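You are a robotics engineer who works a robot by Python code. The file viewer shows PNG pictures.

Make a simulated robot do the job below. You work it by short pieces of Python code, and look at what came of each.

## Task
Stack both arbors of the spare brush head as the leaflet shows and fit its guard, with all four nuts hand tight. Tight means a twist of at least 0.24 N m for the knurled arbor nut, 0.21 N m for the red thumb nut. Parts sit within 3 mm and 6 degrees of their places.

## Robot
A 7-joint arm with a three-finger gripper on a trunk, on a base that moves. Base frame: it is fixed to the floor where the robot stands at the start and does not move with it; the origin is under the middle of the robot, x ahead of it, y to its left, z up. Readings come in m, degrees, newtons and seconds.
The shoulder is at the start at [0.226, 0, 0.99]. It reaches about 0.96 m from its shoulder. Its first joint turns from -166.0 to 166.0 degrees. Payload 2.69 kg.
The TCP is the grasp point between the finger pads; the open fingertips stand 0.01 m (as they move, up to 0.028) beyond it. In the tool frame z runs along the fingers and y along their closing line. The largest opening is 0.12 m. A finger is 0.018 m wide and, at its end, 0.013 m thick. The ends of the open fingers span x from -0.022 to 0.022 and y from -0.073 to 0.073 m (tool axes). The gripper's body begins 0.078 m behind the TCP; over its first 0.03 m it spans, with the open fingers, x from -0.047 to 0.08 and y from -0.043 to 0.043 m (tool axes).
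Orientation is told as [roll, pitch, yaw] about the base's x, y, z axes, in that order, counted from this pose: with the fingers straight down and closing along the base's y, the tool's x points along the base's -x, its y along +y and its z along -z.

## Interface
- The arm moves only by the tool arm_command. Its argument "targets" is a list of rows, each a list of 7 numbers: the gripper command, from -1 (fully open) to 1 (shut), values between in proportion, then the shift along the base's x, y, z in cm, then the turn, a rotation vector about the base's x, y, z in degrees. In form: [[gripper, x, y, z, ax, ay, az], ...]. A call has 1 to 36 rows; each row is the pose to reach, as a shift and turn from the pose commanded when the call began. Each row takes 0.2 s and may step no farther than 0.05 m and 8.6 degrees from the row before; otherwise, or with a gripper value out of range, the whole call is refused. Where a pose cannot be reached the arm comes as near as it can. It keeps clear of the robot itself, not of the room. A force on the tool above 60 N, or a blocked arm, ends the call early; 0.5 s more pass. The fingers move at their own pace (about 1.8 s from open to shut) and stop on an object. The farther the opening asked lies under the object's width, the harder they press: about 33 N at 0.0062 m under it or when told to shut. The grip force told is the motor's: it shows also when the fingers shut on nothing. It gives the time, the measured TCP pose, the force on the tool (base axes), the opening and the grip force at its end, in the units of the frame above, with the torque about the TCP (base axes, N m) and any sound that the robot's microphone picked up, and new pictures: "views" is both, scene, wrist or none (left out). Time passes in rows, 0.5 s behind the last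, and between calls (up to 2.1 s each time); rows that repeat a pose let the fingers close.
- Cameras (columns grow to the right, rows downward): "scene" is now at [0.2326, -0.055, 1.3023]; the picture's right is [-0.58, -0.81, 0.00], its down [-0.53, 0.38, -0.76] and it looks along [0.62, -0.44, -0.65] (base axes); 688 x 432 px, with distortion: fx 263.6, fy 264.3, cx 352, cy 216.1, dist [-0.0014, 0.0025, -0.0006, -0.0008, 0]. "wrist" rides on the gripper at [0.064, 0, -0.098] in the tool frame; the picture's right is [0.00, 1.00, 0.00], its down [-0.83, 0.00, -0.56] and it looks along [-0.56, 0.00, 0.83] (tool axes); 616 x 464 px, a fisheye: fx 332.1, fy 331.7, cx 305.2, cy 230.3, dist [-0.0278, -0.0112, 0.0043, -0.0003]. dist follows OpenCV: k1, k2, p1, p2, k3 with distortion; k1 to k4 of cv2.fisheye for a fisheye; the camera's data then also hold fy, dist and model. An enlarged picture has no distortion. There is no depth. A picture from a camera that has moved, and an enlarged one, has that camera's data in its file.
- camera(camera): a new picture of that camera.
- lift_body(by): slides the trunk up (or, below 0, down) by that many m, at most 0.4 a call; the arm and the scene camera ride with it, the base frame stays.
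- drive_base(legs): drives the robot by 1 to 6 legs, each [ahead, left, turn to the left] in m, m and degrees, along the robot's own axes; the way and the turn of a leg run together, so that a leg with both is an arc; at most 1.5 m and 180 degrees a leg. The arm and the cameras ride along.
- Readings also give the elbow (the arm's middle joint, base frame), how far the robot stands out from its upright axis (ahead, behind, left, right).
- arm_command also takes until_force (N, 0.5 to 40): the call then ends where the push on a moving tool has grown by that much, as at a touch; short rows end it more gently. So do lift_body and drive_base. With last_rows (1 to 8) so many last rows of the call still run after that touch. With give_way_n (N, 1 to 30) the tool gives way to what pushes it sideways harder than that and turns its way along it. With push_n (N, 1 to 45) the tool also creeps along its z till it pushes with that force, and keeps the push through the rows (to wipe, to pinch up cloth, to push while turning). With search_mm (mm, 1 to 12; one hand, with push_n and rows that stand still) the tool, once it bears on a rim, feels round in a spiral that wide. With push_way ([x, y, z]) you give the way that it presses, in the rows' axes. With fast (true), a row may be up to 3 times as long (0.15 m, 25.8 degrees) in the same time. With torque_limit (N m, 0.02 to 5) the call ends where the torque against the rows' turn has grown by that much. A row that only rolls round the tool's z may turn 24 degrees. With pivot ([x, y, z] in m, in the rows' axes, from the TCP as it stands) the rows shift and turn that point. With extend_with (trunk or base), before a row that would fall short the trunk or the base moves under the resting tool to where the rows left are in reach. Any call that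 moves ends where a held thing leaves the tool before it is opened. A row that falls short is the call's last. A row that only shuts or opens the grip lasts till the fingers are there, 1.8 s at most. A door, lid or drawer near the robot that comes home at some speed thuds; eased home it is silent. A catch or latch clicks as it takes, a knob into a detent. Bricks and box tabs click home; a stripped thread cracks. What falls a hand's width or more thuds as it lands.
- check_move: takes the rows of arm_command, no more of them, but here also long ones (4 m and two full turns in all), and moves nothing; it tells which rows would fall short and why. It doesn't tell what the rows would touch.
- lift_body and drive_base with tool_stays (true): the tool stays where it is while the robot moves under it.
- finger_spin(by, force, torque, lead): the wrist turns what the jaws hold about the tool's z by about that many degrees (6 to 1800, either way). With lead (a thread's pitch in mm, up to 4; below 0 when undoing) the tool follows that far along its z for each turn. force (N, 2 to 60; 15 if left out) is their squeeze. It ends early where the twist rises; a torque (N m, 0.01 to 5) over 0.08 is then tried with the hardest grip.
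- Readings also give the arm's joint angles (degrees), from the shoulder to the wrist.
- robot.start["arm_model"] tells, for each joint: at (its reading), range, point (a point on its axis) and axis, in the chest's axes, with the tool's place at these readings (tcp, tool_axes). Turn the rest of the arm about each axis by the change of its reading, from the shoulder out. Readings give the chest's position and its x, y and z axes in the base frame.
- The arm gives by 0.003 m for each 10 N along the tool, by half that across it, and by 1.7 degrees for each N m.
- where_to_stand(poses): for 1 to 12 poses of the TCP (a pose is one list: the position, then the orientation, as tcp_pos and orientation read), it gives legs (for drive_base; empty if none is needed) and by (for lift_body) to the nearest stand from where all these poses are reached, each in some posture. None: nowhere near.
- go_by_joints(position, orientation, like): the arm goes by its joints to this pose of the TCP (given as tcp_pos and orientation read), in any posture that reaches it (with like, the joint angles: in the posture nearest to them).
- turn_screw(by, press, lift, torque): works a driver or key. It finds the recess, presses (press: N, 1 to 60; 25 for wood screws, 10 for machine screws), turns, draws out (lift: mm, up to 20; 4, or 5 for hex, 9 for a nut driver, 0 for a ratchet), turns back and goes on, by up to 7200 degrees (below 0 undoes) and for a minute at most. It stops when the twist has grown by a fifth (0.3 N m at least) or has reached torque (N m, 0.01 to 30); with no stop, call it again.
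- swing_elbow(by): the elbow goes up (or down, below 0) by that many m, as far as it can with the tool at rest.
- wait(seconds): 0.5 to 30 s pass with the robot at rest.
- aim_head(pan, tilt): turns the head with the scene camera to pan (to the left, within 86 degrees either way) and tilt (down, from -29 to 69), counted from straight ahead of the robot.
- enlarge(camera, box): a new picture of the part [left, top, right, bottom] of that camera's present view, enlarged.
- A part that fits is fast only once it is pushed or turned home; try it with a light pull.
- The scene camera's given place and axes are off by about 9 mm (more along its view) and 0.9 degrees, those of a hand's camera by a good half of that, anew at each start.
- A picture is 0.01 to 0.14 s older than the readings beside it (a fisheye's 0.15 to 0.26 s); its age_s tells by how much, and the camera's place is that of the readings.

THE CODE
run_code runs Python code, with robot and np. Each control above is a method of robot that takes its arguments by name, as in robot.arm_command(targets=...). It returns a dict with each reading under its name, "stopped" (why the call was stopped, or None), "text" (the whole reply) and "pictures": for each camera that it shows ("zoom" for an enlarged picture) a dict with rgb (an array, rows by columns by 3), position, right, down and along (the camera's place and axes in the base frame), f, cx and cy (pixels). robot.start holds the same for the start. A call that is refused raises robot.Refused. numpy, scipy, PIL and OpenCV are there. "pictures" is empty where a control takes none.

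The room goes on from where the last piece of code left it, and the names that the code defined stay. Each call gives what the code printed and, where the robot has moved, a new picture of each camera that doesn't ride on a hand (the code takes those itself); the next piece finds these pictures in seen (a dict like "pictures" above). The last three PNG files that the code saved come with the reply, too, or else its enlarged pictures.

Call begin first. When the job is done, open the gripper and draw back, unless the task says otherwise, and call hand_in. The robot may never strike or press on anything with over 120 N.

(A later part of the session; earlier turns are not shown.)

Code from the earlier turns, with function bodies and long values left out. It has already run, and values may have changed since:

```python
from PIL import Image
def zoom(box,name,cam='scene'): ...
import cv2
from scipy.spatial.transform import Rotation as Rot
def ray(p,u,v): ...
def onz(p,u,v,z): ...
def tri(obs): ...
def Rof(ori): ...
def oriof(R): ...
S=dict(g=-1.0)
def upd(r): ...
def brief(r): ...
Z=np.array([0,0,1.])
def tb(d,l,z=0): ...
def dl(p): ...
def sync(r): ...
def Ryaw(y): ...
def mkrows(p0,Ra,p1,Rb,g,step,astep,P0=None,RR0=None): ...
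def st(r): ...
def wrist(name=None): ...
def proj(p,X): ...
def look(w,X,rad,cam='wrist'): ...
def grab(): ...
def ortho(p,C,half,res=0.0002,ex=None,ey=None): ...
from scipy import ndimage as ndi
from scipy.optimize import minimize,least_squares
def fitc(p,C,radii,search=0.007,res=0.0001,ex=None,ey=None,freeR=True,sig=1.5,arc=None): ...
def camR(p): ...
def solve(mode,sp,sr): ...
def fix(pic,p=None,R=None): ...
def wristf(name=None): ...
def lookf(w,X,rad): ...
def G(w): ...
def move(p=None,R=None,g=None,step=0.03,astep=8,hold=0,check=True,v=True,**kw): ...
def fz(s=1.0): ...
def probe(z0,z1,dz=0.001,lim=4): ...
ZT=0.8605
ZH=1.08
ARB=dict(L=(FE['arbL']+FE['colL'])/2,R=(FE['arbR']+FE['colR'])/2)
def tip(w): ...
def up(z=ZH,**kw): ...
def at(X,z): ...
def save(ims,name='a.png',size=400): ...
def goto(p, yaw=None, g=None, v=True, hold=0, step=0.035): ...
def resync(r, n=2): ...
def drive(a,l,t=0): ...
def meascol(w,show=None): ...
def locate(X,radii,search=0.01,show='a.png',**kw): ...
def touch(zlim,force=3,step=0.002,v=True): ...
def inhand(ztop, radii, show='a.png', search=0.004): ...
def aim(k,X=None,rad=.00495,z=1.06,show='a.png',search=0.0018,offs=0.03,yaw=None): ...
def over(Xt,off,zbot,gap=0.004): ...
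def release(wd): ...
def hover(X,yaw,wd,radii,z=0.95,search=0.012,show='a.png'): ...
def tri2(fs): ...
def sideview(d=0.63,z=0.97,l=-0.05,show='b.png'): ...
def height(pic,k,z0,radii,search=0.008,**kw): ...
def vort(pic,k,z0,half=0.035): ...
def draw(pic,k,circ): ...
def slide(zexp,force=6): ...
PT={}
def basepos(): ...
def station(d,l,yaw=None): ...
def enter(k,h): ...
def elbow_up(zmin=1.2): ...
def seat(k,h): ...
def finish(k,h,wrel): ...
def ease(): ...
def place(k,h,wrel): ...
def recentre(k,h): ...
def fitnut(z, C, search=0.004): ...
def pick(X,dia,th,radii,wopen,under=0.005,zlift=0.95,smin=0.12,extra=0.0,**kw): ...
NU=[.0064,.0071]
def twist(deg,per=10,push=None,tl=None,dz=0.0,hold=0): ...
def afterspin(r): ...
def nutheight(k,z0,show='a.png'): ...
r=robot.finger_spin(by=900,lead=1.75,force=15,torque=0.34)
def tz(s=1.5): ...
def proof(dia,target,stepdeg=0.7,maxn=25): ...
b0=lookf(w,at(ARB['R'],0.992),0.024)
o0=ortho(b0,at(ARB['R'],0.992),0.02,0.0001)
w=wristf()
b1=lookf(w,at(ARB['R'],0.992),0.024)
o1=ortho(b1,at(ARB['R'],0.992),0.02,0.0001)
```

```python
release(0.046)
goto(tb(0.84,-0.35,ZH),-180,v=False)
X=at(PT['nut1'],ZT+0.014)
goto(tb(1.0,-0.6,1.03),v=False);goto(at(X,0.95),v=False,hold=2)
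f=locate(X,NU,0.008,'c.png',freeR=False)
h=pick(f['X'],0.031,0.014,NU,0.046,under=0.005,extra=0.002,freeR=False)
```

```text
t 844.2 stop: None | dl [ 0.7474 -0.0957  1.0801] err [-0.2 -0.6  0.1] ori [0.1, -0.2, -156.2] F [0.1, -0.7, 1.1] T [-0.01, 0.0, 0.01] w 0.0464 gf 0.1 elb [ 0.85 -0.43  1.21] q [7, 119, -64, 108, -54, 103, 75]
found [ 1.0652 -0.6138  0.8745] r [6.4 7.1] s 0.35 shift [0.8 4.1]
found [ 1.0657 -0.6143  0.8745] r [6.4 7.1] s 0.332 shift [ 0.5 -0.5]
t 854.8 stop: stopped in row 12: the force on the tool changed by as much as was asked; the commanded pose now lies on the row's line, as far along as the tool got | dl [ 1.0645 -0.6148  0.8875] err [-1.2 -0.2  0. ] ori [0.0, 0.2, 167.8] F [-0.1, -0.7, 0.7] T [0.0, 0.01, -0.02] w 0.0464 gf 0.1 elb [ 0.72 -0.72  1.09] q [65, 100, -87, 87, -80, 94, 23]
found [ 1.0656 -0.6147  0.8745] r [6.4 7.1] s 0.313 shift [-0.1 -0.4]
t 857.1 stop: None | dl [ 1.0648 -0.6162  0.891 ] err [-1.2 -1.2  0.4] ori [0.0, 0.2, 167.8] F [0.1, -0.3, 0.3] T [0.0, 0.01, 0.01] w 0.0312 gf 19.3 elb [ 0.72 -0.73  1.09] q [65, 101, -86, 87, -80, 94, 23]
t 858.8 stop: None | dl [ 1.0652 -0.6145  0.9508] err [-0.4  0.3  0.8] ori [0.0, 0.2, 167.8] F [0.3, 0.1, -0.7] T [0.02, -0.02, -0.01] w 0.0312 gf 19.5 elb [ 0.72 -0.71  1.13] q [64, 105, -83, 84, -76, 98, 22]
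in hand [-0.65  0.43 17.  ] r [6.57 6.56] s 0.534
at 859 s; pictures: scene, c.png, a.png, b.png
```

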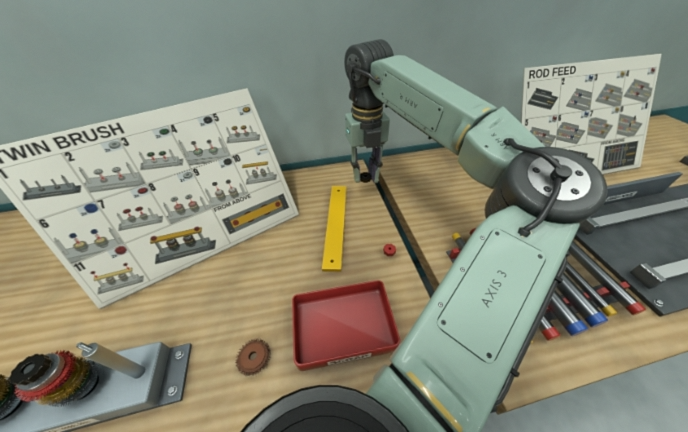

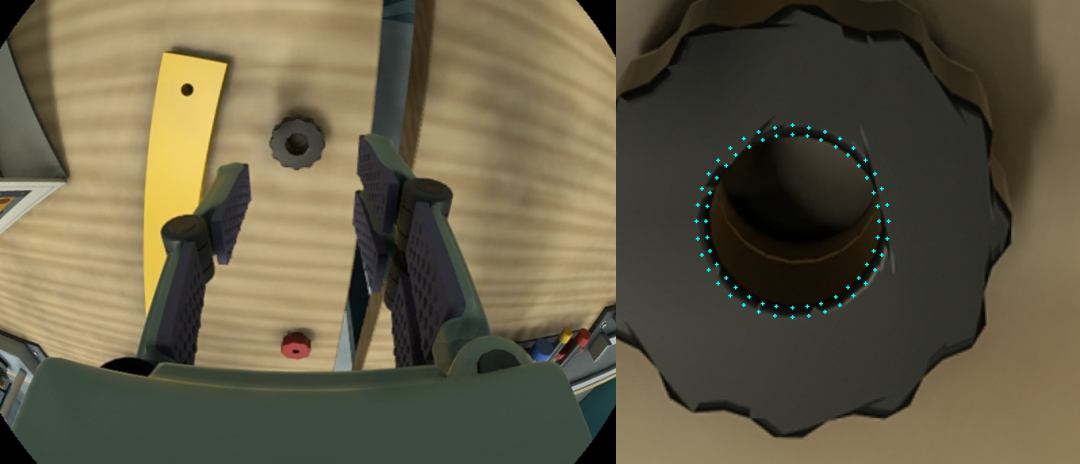

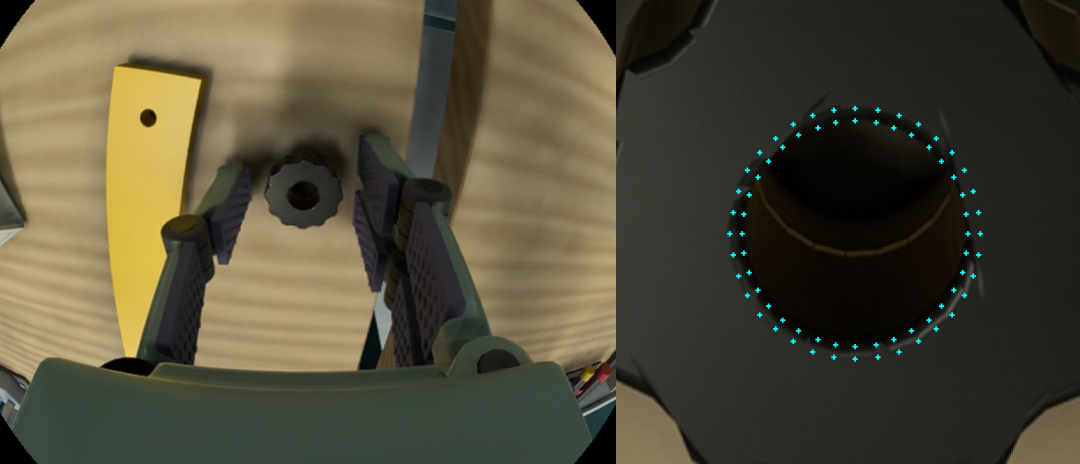

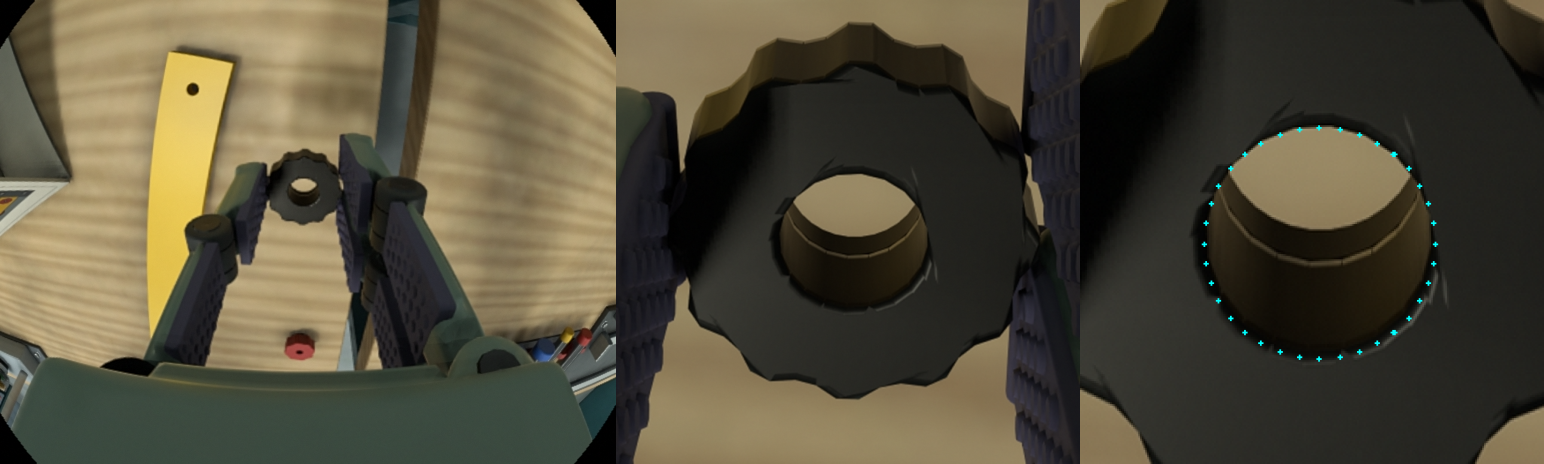

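```python
h['off']=np.array([-0.0003,0.0004,0.017])
goto(tb(0.85,-0.45,1.06),-90,v=False);up(v=False)
a=aim('L',yaw=70,search=0.0025)
Xt=a['X']*0.7+ARB['L']*0.3
over(Xt,h['off'],h['zb'])
ze=ARB['L'][2]+h['zb']
r=touch(ze-0.012,force=4,step=0.001);ent=ze-S['p'][2];print('entered',ent*1000)
inhand(h['zb']-h['th'],h['radii'],'b.png')
if 0.003<ent<0.0075:
    r=twist(90,push=4,tl=0.15)
    if not r['stopped']: r=twist(90,push=4,tl=0.15)
    if not r['stopped']: r=twist(100,push=4,tl=0.15)
    inhand(h['zb']-h['th'],h['radii'],'c.png')
```

```text
t 867.4 stop: None | dl [0.7594 0.0203 1.0601] err [-0.9 -1.3  0.1] ori [0.1, 0.1, 57.6] F [-0.2, -0.1, -1.0] T [0.0, -0.03, 0.0] w 0.0312 gf 19.1 elb [ 0.86 -0.3   1.16] q [-16, 109, -68, 90, -70, 111, -138]
tip [ 0.75   -0.0068  0.9896] shift [ 0.31 -0.41] s 0.311
t 871.7 stop: stopped in row 11: the force on the tool changed by as much as was asked; the commanded pose now lies on the row's line, as far along as the tool got | dl [ 0.7499 -0.0074  1.0158] err [-0.4 -0.2  0. ] ori [0.1, -0.1, 57.7] F [2.3, 2.2, -0.4] T [0.06, -0.1, 0.02] w 0.0312 gf 19.4 elb [ 0.87 -0.33  1.15] q [-9, 108, -71, 101, -68, 104, -135]
entered 4.7999999999999154
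in hand [-0.27  0.4  17.  ] r [6.3  7.22] s 0.287
t 874.0 stop: None | dl [ 0.7492 -0.0069  1.0158] err [-1.   0.4  0. ] ori [0.3, 0.1, -32.2] F [-1.0, 2.2, 2.4] T [0.16, -0.06, 0.04] w 0.0312 gf 20.2 elb [ 0.84 -0.36  1.21] q [-6, 120, -80, 101, -59, 93, -50]
t 876.2 stop: None | dl [ 0.75   -0.0058  1.0147] err [0.1 1.3 0. ] ori [-0.1, 0.1, -122.1] F [1.0, 8.0, 5.0] T [0.16, -0.1, 0.04] w 0.0307 gf 19.6 elb [ 0.83 -0.36  1.24] q [-5, 125, -84, 101, -55, 89, 37]
t 878.6 stop: None | dl [ 0.7503 -0.0059  1.0149] err [0.4 1.2 0. ] ori [-0.3, -0.2, 138.0] F [2.9, 5.3, 5.7] T [0.14, -0.13, 0.05] w 0.0307 gf 20.2 elb [ 0.83 -0.36  1.24] q [-5, 125, -84, 101, -55, 88, 136]
in hand [-0.41  0.49 17.  ] r [6.57 6.57] s 0.52
at 879 s; pictures: scene, a.png, b.png, c.png
```

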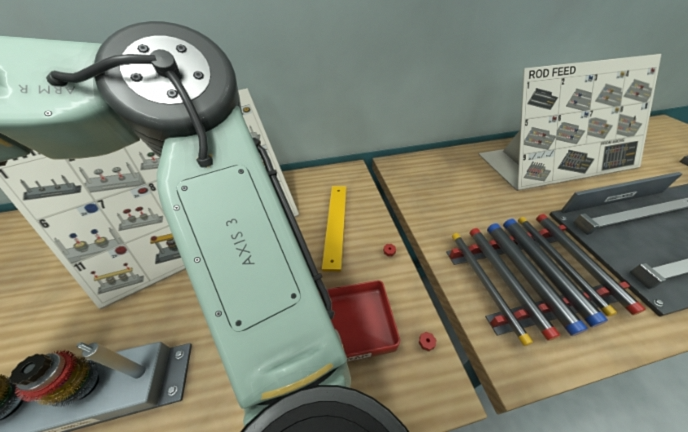

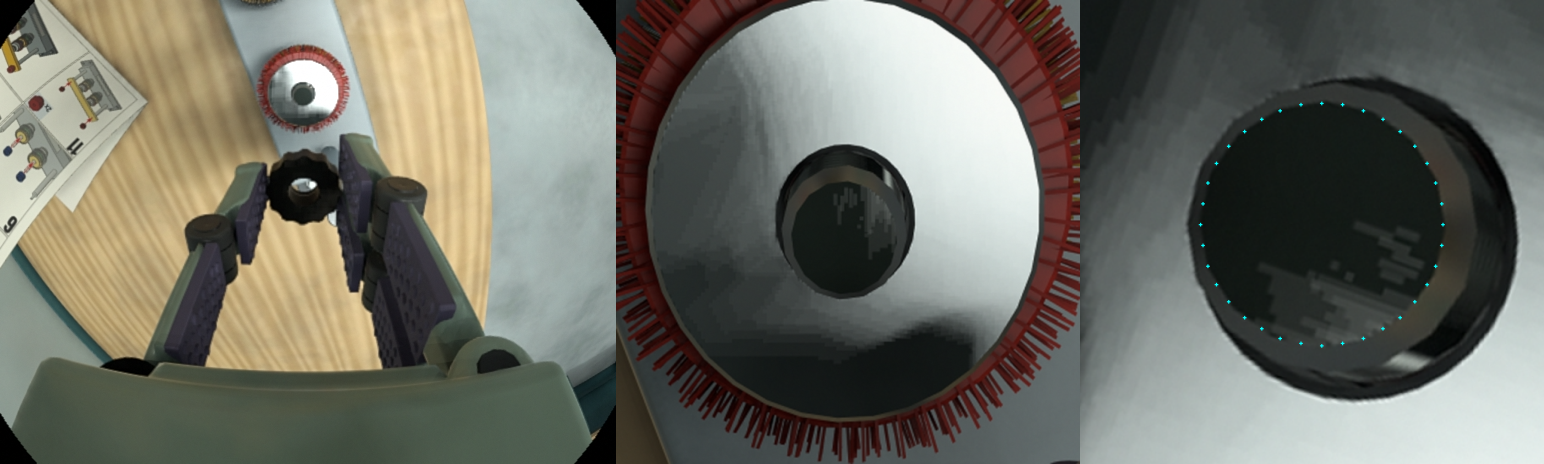

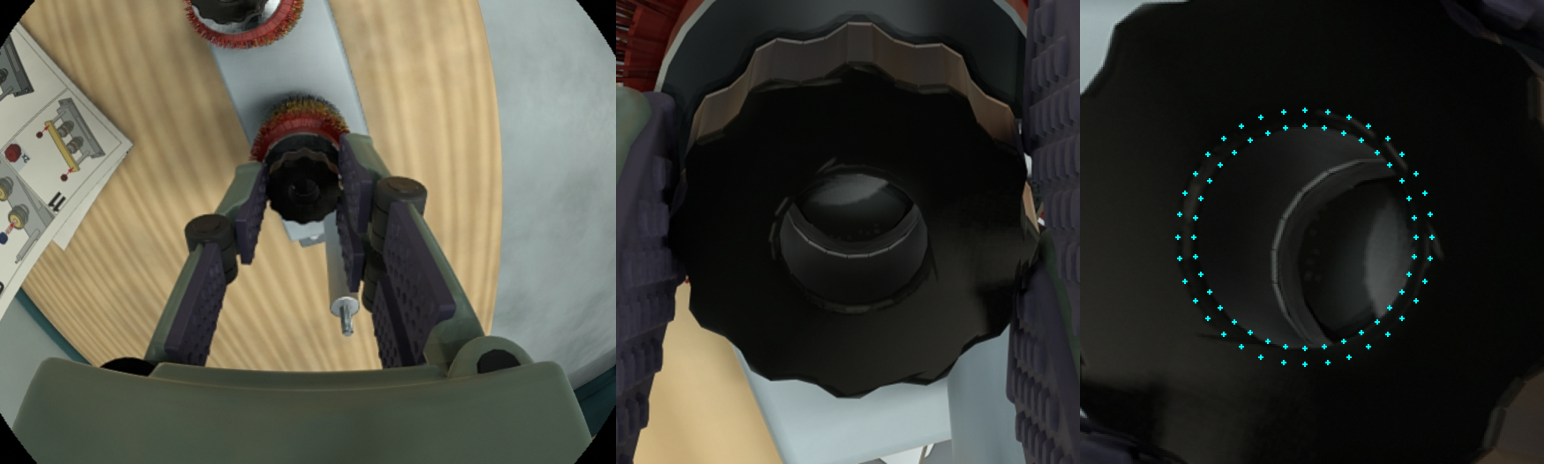

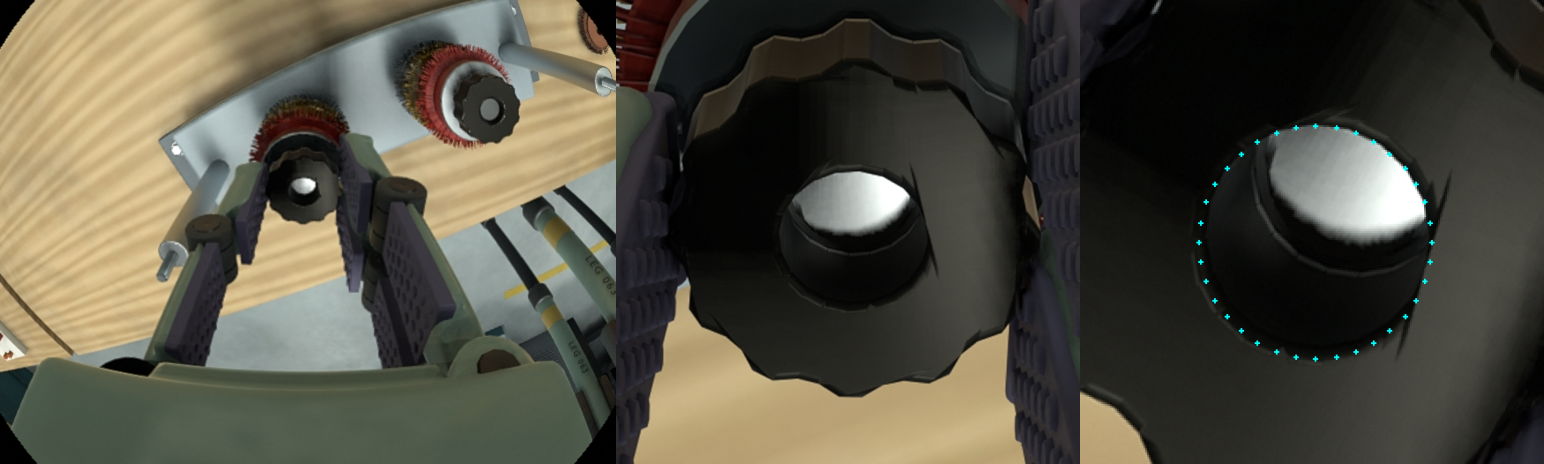

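```python
r=move(S['p']+np.array([0.0004,0.0008,0.002]),hold=4)
r=robot.finger_spin(by=540,lead=1.75,force=15);print(r['text'][-120:]);afterspin(r);st(r)
nutheight('L',0.9945,'b.png')
r=robot.finger_spin(by=900,lead=1.75,force=15,torque=0.34);print(r['text'][-160:]);afterspin(r);st(r)
nutheight('L',0.9925)
```

```text
t 879.7 stop: None | dl [ 0.7504 -0.0057  1.0149] err [ 0.1  0.5 -2. ] ori [-0.2, -0.2, 137.9] F [1.5, 3.2, 0.4] T [0.13, -0.12, -0.02] w 0.0307 gf 19.6 elb [ 0.84 -0.36  1.22] q [-5, 122, -82, 101, -57, 90, 138]
2, -0.2214, 0.0], [0.2214, 0.9752, 0.0], [0.0, 0.0, 1.0]]
head pan, tilt: [-15.1, 44.9]
fingers rolled: 540.0
strokes: 4
t 915.4 stop: None | dl [ 0.7494 -0.0064  1.0114] err [0. 0. 0.] ori [-0.4, -0.5, 137.4] F [0.4, -0.6, 0.3] T [0.01, 0.0, 0.01] w 0.0459 gf 0.1 elb [ 0.83 -0.36  1.23] q [-5, 124, -83, 101, -56, 89, 138]
L z 0.9936 lateral 0.36 r [6.45 7.15] s 0.365
83, -0.5046, 1.0267]
chest axes: [[0.9752, -0.2214, 0.0], [0.2214, 0.9752, 0.0], [0.0, 0.0, 1.0]]
head pan, tilt: [-15.1, 44.9]
fingers rolled: 645.0
strokes: 6
t 974.3 stop: None | dl [ 0.7487 -0.0064  1.0097] err [0. 0. 0.] ori [-0.7, 0.3, -148.2] F [-0.3, -0.5, 0.2] T [0.0, 0.01, -0.01] w 0.0468 gf 0.1 elb [ 0.83 -0.36  1.23] q [-5, 124, -84, 102, -56, 88, 63]
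L z 0.9936 lateral 0.39 r [6.34 7.04] s 0.293
at 974 s; pictures: scene, b.png, a.png
```

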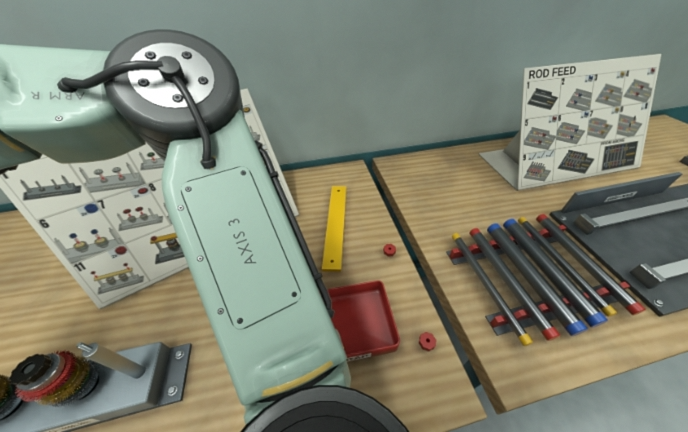

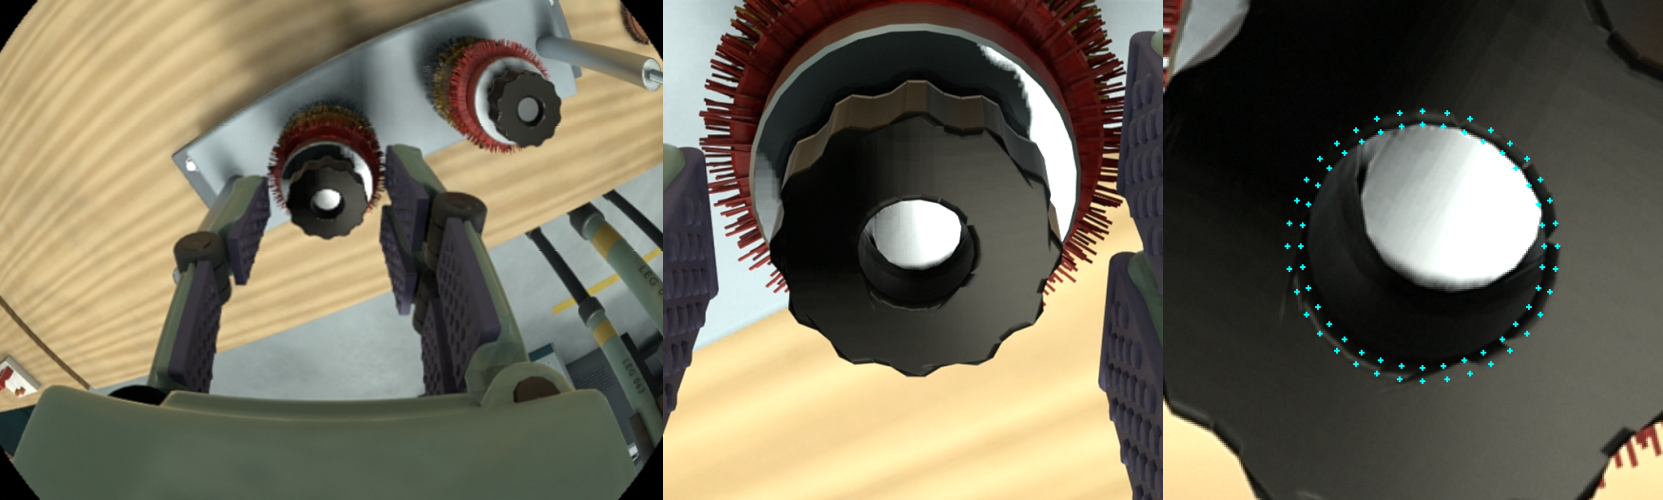

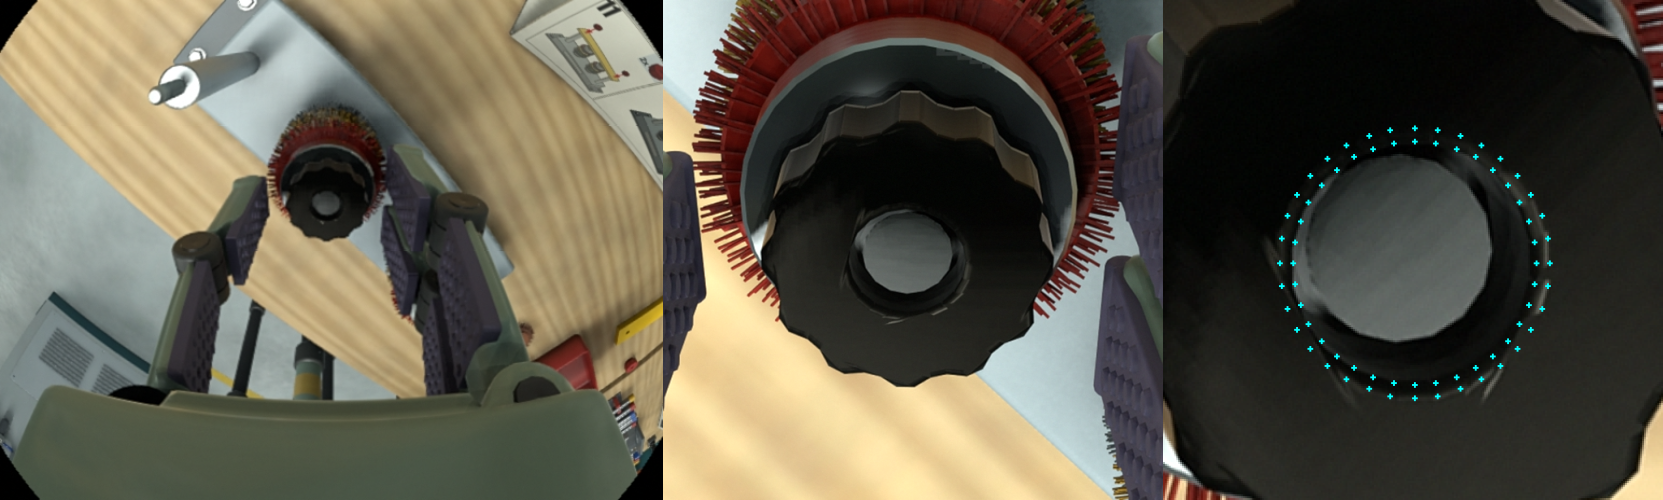

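```python
move(None,Ryaw(S['yaw']),v=False)
proof(0.031,0.31,stepdeg=0.3,maxn=20)
```

```text
t 979.9 stop: None | dl [ 0.7477 -0.0061  1.0079] err [-0.9  0.5 -1.8] ori [-0.2, 0.1, -148.5] F [-2.6, 1.1, 0.3] T [-0.01, 0.01, -0.08] w 0.0313 gf 32.0 elb [ 0.83 -0.36  1.22] q [-5, 123, -83, 101, -57, 90, 64]
zero 0.012 gripped -0.027
[(0.3, -0.042), (0.6, 0.088), (0.9, 0.091), (1.2, 0.071), (1.5, 0.098), (1.8, 0.068), (2.1, 0.095), (2.4, 0.078), (2.7, 0.081), (3.0, 0.075), (3.3, 0.071), (3.6, 0.095), (3.9, 0.078), (4.2, 0.091), (4.5, 0.068), (4.8, 0.055), (5.1, 0.105), (5.4, 0.075), (5.7, 0.095), (6.0, 0.078)] [-3.2, 2.0, 0.4] 0.0313
at 1023 s; pictures: scene
```

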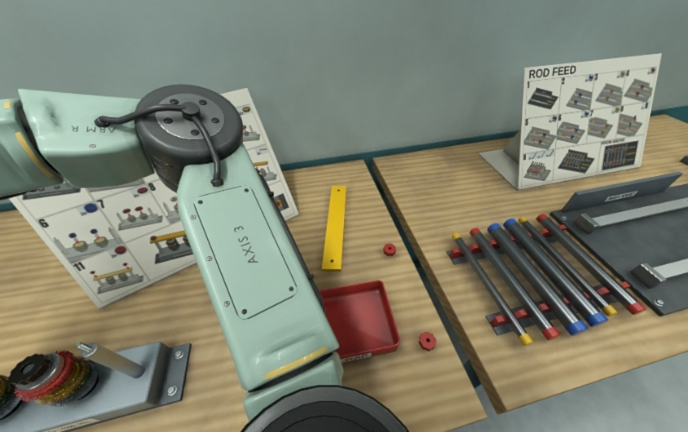

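```python
move(S['p']+np.array([-0.0004,0.00025,0.001]),v=False)
r=robot.finger_spin(by=360,lead=1.75,force=15,torque=0.34);print(r['stopped'],r['text'][-160:]);afterspin(r);st(r)
nutheight('L',0.9925)
```

```text
the twist at the wrist rose to the torque asked for .2214, 0.9752, 0.0], [0.0, 0.0, 1.0]]
head pan, tilt: [-15.1, 44.9]
fingers rolled: 23.0
strokes: 2
stopped: the twist at the wrist rose to the torque asked for
t 1035.7 stop: the twist at the wrist rose to the torque asked for | dl [ 0.7483 -0.0056  1.0092] err [0. 0. 0.] ori [0.0, 0.2, -176.1] F [0.4, 0.8, 0.5] T [-0.01, -0.01, 0.0] w 0.046 gf 0.0 elb [ 0.85 -0.35  1.2 ] q [-6, 118, -79, 101, -61, 94, 94]
L z 0.9937 lateral 1.21 r [6.34 7.03] s 0.343
at 1036 s; pictures: scene, a.png
```

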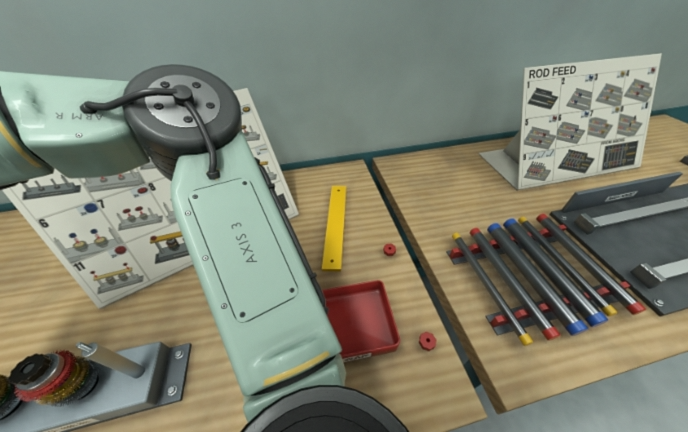

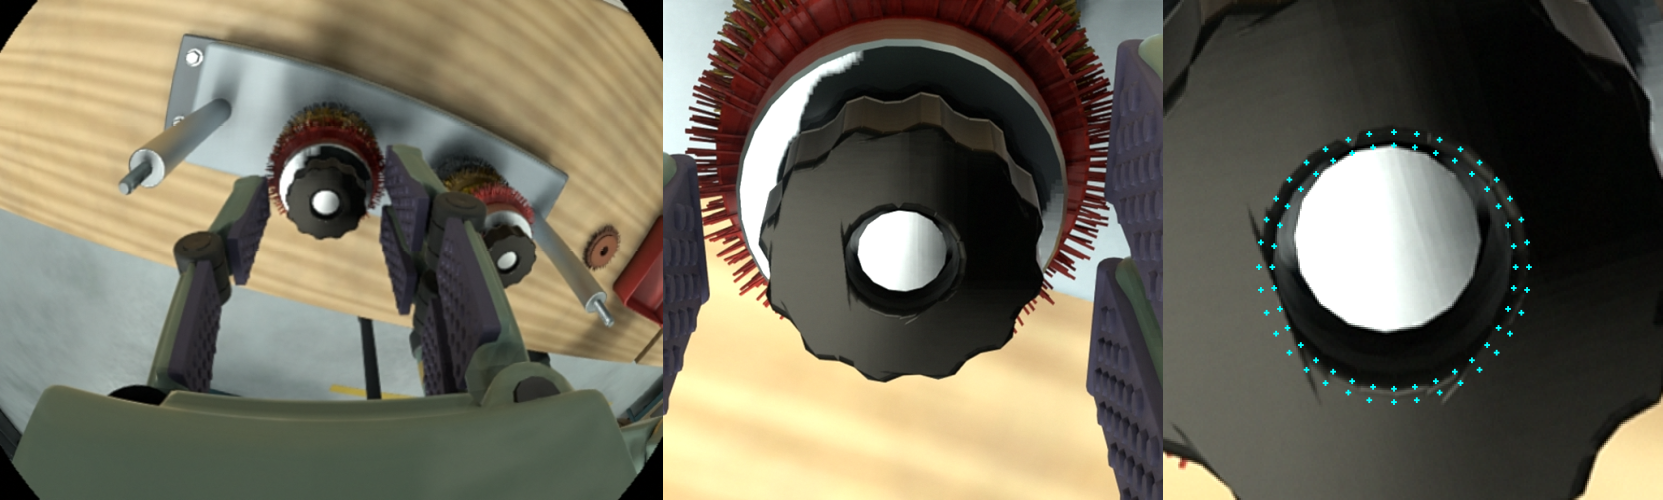

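```python
move(None,Ryaw(S['yaw']),v=False)
proof(0.031,0.31,stepdeg=0.3,maxn=20)
```

```text
t 1040.9 stop: None | dl [ 0.7484 -0.0056  1.0092] err [0.1 0.  0. ] ori [0.0, 0.2, -176.1] F [0.2, 0.2, -0.2] T [0.0, -0.01, 0.02] w 0.0308 gf 32.1 elb [ 0.85 -0.35  1.19] q [-7, 116, -78, 101, -62, 96, 95]
zero 0.002 gripped 0.01
[(0.3, 0.095), (0.6, 0.128), (0.9, 0.101), (1.2, 0.091), (1.5, 0.095), (1.8, 0.095), (2.1, 0.098), (2.4, 0.095), (2.7, 0.101), (3.0, 0.085), (3.3, 0.091), (3.6, 0.101), (3.9, 0.115), (4.2, 0.095), (4.5, 0.115), (4.8, 0.088), (5.1, 0.105), (5.4, 0.088), (5.7, 0.111), (6.0, 0.108)] [0.6, 0.8, -0.2] 0.0308
at 1084 s; pictures: scene
```

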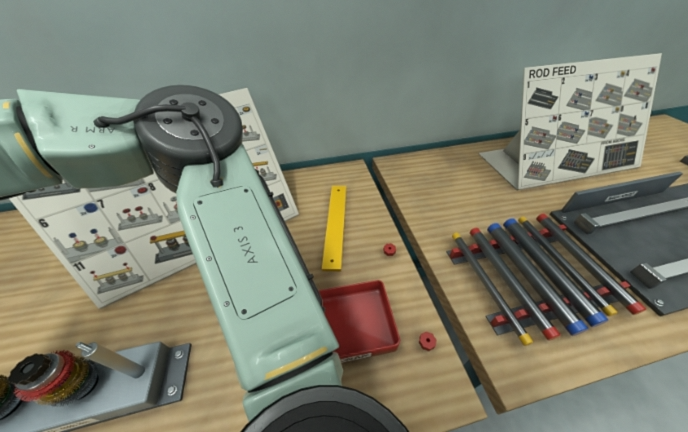

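```python
def snap(k,z0=0.992):
    w=wristf();C=at(ARB[k],z0);b=lookf(w,C,0.036);return np.clip(ortho(b,C,0.034,0.0001)*1.8,0,255).astype(np.uint8)
o0=snap('L')
move(g=G(0.035),v=False);move(g=G(0.023),hold=3,v=False)
log=[]
for i in range(10):
    ax=S['R'][:,2];r=move(None,Rot.from_rotvec(np.radians(ax*1.5)).as_matrix()@S['R'],v=False,check=False);S['yaw']-=1.5
    t_=r['wrist_torque'][2];t,r=tz(1.0);log.append((t_,round(float(t),3)))
    if t>0.3:break
print(log,r['force'])
move(g=G(0.046),hold=1,v=False)
o1=snap('L');save([o0,o1],'a.png',680)
```

```text
[(0.14, 0.16), (0.23, 0.265), (0.28, 0.265), (0.28, 0.235), (0.25, 0.275), (0.27, 0.27), (0.26, 0.25), (0.29, 0.245), (0.25, 0.245), (0.26, 0.265)] [1.6, 2.8, 0.2]
at 1102 s; pictures: scene, a.png
```

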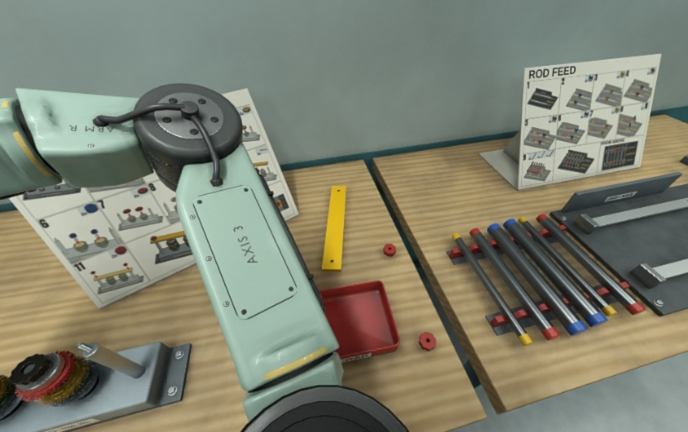

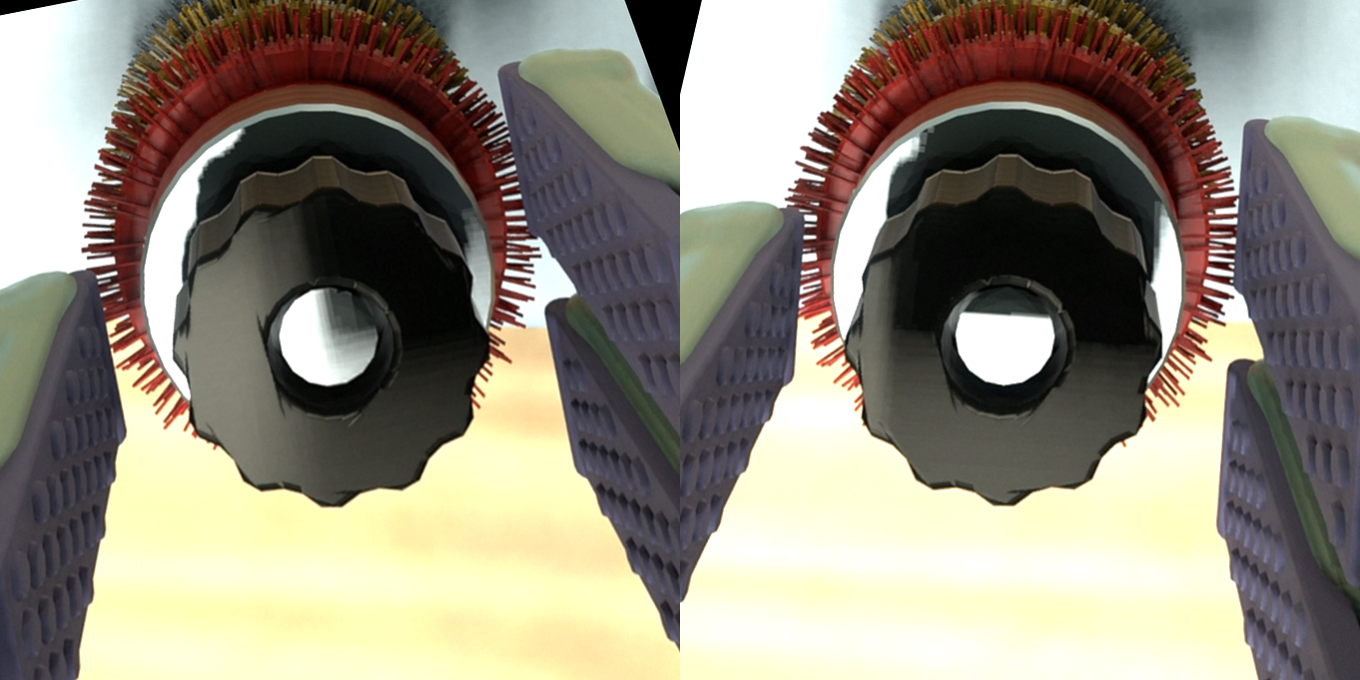

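```python
def lobefit(im,nl,r0,amp,arc,res=0.0001,vis=True):
    # im: ortho image (up=depth); arc in image angles (deg, clockwise from +x as y is down)
    f=np.log(im.astype(np.float32)+15);c0=(im.shape[0]-1)/2
    gy=np.stack([ndi.gaussian_filter(f[...,i],1.5,order=(1,0)) for i in range(3)],-1);gx=np.stack([ndi.gaussian_filter(f[...,i],1.5,order=(0,1)) for i in range(3)],-1)
    gm=np.sqrt(np.sqrt((gx**2+gy**2).sum(-1)));th=np.radians(np.linspace(*arc,300))
    def pts(v): 
        r_=v[3]+v[4]*np.cos(nl*(th-np.radians(v[2])));return v[0]+r_*np.cos(th),v[1]+r_*np.sin(th)
    def sc(v):
        x,y=pts(v);return ndi.map_coordinates(gm,[y,x],order=1).mean()
    best=max(((sc(v),v) for v in ([c0+a,c0+b,p,r0/res,amp/res] for a in range(-18,19,3) for b in range(-18,19,3) for p in np.arange(0,360/nl,360/nl/12))),key=lambda t:t[0])[1]
    best=np.array(best,float);o=minimize(lambda v:-sc(v),best,method='Nelder-Mead',options=dict(initial_simplex=np.vstack([best,best+np.eye(5)*1.5]),xatol=.02,fatol=1e-6,maxiter=2000));v=o.x
    out=im.copy()
    for x,y in zip(*pts(v)):cv2.circle(out,(int(round(x)),int(round(y))),0,(0,255,255),-1)
    return v,-o.fun,out
res_=[lobefit(o,12,0.0154,0.0007,(20,160)) for o in(o0,o1)]
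for v,s,_ in res_:print(v,s)
save([x[2] for x in res_],'a.png',680)
```

```text
[330.3588 348.0871  -0.4638 153.4787   6.0771] 0.7968001365661621
[323.5412 346.8743  -0.2127 153.5944   6.1153] 0.7755153179168701
at 1102 s; pictures: a.png
```

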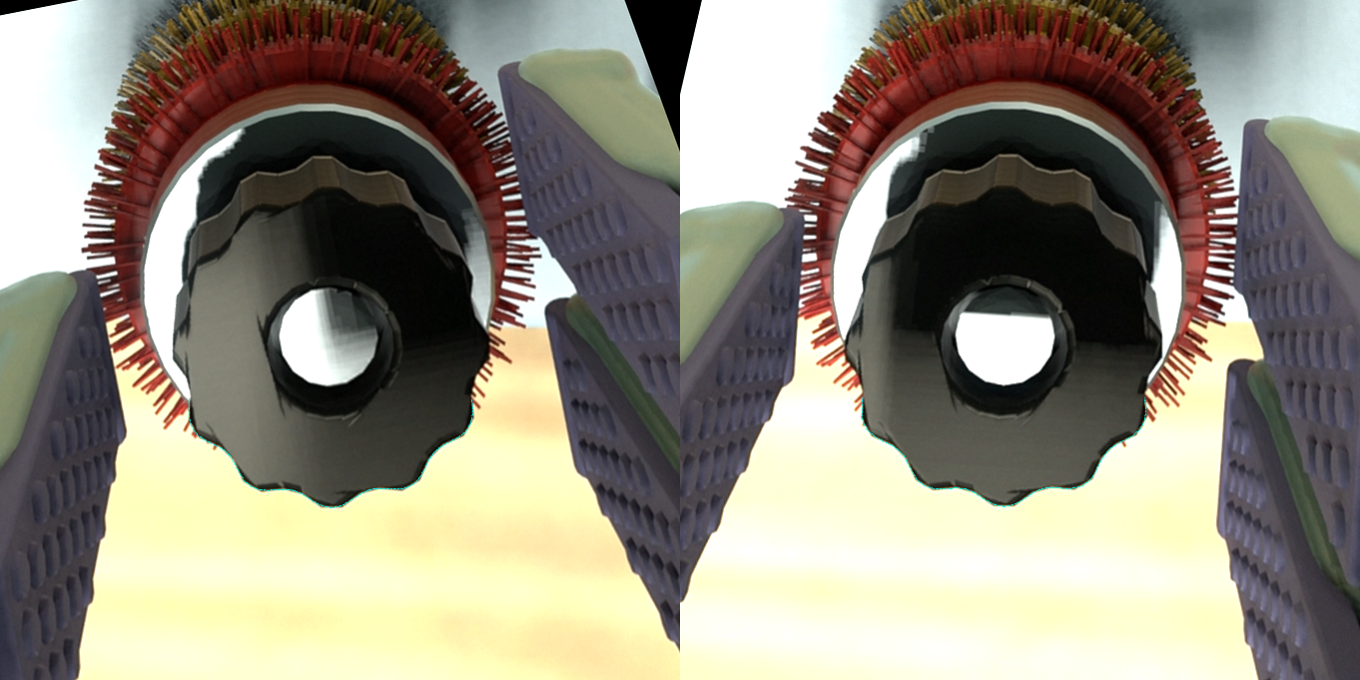

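```python
def proof2(dia,target,stepdeg=0.6,maxn=50,k=None):
    t0,_=tz(2.0)
    move(g=G(dia+0.004),v=False);move(g=G(dia-0.009),hold=3,v=False);log=[]
    for i in range(maxn):
        ax=S['R'][:,2];r=move(None,Rot.from_rotvec(np.radians(ax*stepdeg)).as_matrix()@S['R'],v=False,check=False);S['yaw']-=stepdeg
        t=r['wrist_torque'][2]-t0
        if t>target-0.08: t,r=tz(1.5);t-=t0
        log.append(round(float(t),2))
        if t>target:break
    print(log,'deg',(i+1)*stepdeg,r['force'],r['width'])
    if any(k in r['text'] for k in('sound','crack')):print(r['text'])
    move(g=G(dia+0.015),hold=1,v=False)
    return t
proof2(0.031,0.33)
o2=snap('L');v,s,vis=lobefit(o2,12,0.0154,0.0007,(30,170));print(v,s);save([vis],'a.png',680)
```

```text
[0.15, 0.17, 0.2, 0.21, 0.2, 0.2, 0.19, 0.23, 0.16, 0.2, 0.23, 0.23, 0.24, 0.22, 0.22, 0.23, 0.25, 0.22, 0.23, 0.22, 0.21, 0.26, 0.26, 0.3, 0.32, 0.36] deg 15.6 [2.0, -1.4, 0.2] 0.0308
[333.1785 346.6299   0.1948 153.6666   6.0075] 0.776610791683197
at 1129 s; pictures: scene, a.png
```

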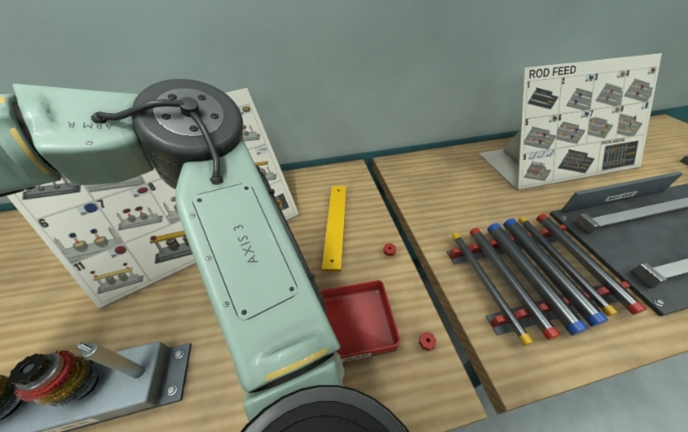

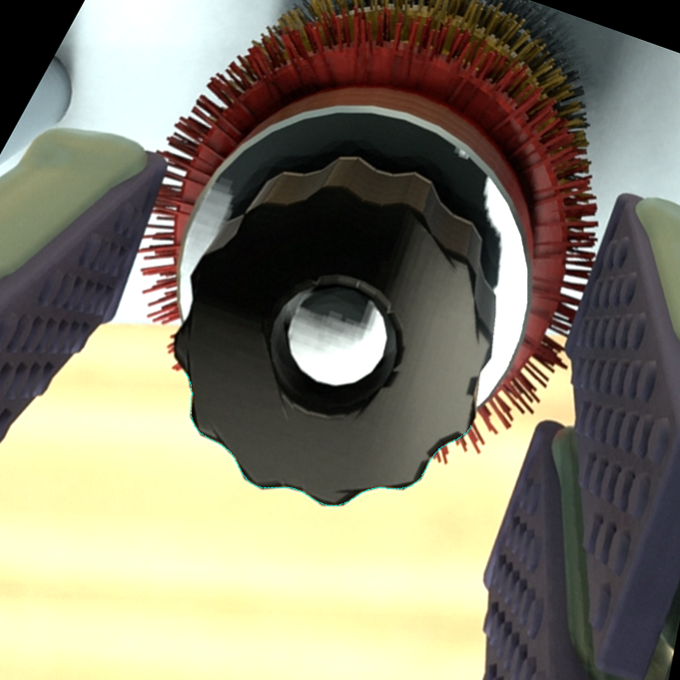

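```python
release(0.046)
POST=dict(R=tb(0.7450,-0.1660,1.018),L=tb(0.7520,0.0638,1.018))
goto(tb(0.74,-0.10,ZH),-91.7,g=-1,v=False);move(tb(0.745,-0.10,1.07),hold=2)
w=wristf();z=lookf(w,at(POST['R'],1.008),0.02)
u=(POST['R']-w['position'])*[1,1,0];u/=np.linalg.norm(u)
side=ortho(z,at(POST['R'],1.008)-u*0.003,0.016,0.00005,ex=Z,ey=np.cross(Z,u))
move(tb(0.745,-0.19,1.07),hold=2);w2=wristf();z2=lookf(w2,at(POST['R'],1.01),0.02)
save([z['rgb'],side,z2['rgb']],'a.png',600)
```

```text
t 1130.8 stop: None | dl [ 0.7484 -0.0059  1.0808] err [ 0.  -0.3  0.8] ori [-0.1, 0.0, 147.6] F [-0.5, 0.9, -0.2] T [-0.01, 0.01, -0.02] w 0.0465 gf 0.0 elb [ 0.84 -0.34  1.2 ] q [-9, 117, -71, 93, -60, 105, 131]
t 1134.8 stop: None | dl [ 0.7454 -0.1006  1.0706] err [ 0.3 -0.7  0.6] ori [0.2, 0.2, -104.3] F [0.0, 0.8, 0.4] T [-0.03, -0.02, -0.02] w 0.1195 gf 0.1 elb [ 0.87 -0.41  1.16] q [3, 110, -59, 110, -59, 110, 30]
t 1135.9 stop: None | dl [ 0.7477 -0.1918  1.0708] err [ 2.3 -2.4  0.8] ori [0.2, 0.3, -104.3] F [0.0, 0.4, 0.3] T [-0.01, 0.04, -0.02] w 0.1195 gf 0.1 elb [ 0.86 -0.5   1.17] q [20, 110, -52, 121, -52, 109, 26]
at 1136 s; pictures: scene, a.png
```

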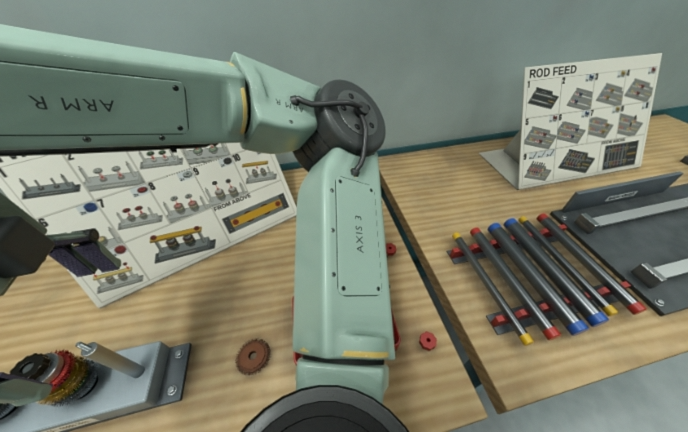

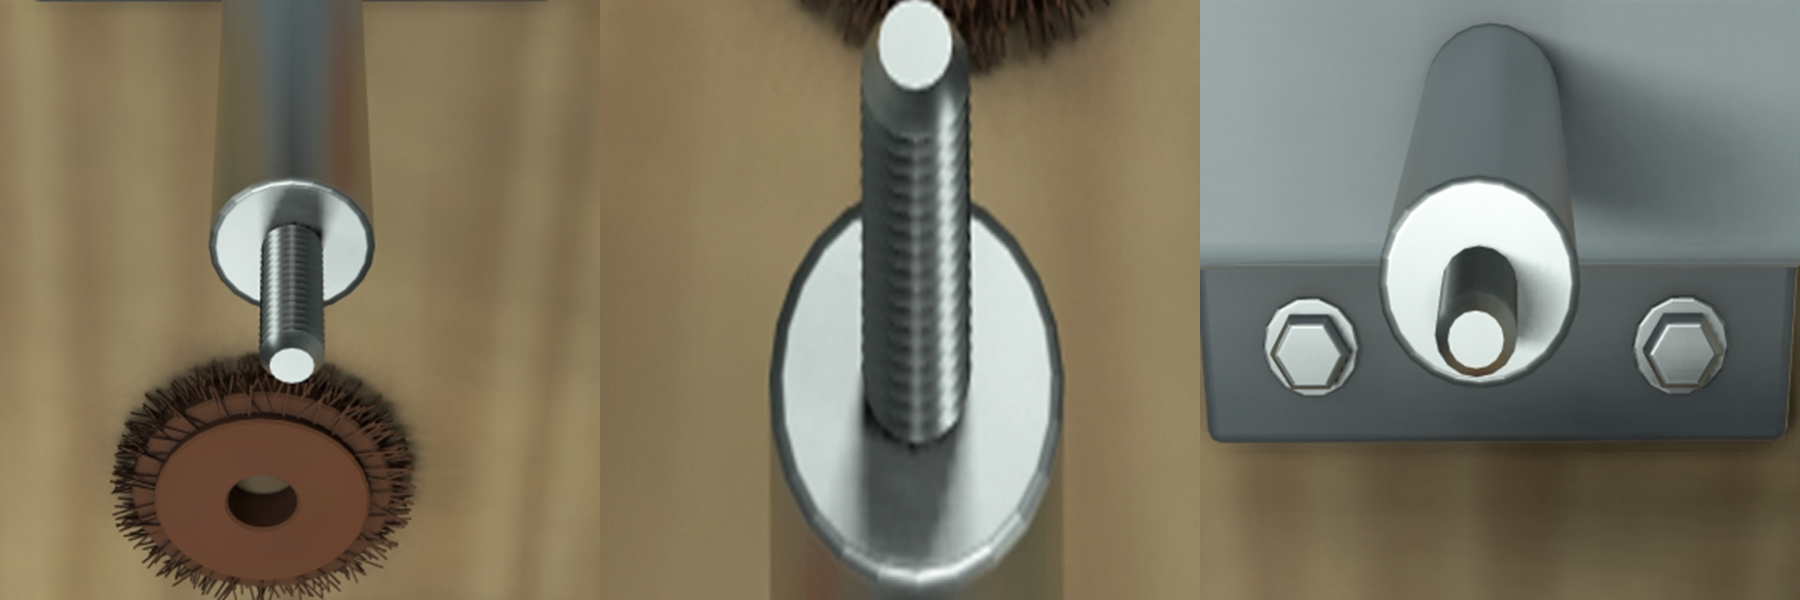

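```python
PO={(k,t):[] for k in 'LR' for t in('tip','sh')};viss=[]
def postlook():
    w=wristf()
    for k in 'LR':
        uv=proj(w,POST[k])[0]
        if not(25<uv[1]<345 and 170<uv[0]<430): continue
        z=lookf(w,at(POST[k],1.009),0.02)
        f=fitc(z,at(POST[k],1.0),[.0075],search=0.004,res=0.00005,sig=2.5);f['z']=z;PO[k,'sh'].append(f)
        g=fitc(z,at(POST[k],1.018),[.00195],search=0.003,res=0.00004,sig=2.5,freeR=False);g['z']=z;PO[k,'tip'].append(g)
        viss.append(np.vstack([cv2.resize(f['vis'],(200,200),interpolation=cv2.INTER_AREA),cv2.resize(g['vis'],(200,200),interpolation=cv2.INTER_AREA)]))
for l in (-0.22,-0.16,-0.10,-0.04,0.01,0.07,0.13,0.18):
    move(tb(0.7485+0.03*(l+0.05),l,1.07),hold=2,v=False);postlook()
Image.fromarray(np.hstack(viss)).save('a.png')
for key,fs in PO.items(): print(key,[(dl(f['X'])[:2].round(4).tolist(),round(f['r'][0]*1000,2)) for f in fs]);tri2(fs)
```

```text
('L', 'tip') [([0.7513, 0.0646], np.float64(1.95)), ([0.7507, 0.0641], np.float64(1.95)), ([0.7503, 0.0646], np.float64(1.95)), ([0.7512, 0.0647], np.float64(1.95))]
tri [0.7508 0.0644 1.0179] top above table 157.41 [0.4602 0.3939 0.5799 0.3706]
('L', 'sh') [([0.7512, 0.0648], np.float64(7.45)), ([0.7502, 0.064], np.float64(7.5)), ([0.7502, 0.0649], np.float64(7.46)), ([0.7517, 0.0646], np.float64(7.5))]
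tri [0.7508 0.0645 1.    ] top above table 139.46 [0.4486 0.8155 0.7013 0.878 ]
('R', 'tip') [([0.7431, -0.1654], np.float64(1.95)), ([0.7437, -0.1662], np.float64(1.95)), ([0.7439, -0.1668], np.float64(1.95)), ([0.7443, -0.1662], np.float64(1.95))]
tri [ 0.7438 -0.1656  1.019 ] top above table 158.5 [0.7018 0.2158 0.3427 0.6623]
('R', 'sh') [([0.743, -0.1653], np.float64(7.39)), ([0.7442, -0.166], np.float64(7.55)), ([0.7438, -0.1664], np.float64(7.47)), ([0.7443, -0.1658], np.float64(7.43))]
tri [ 0.7438 -0.1655  1.0007] top above table 140.2 [0.8673 0.4352 0.2633 0.5544]
at 1145 s; pictures: scene, a.png
```

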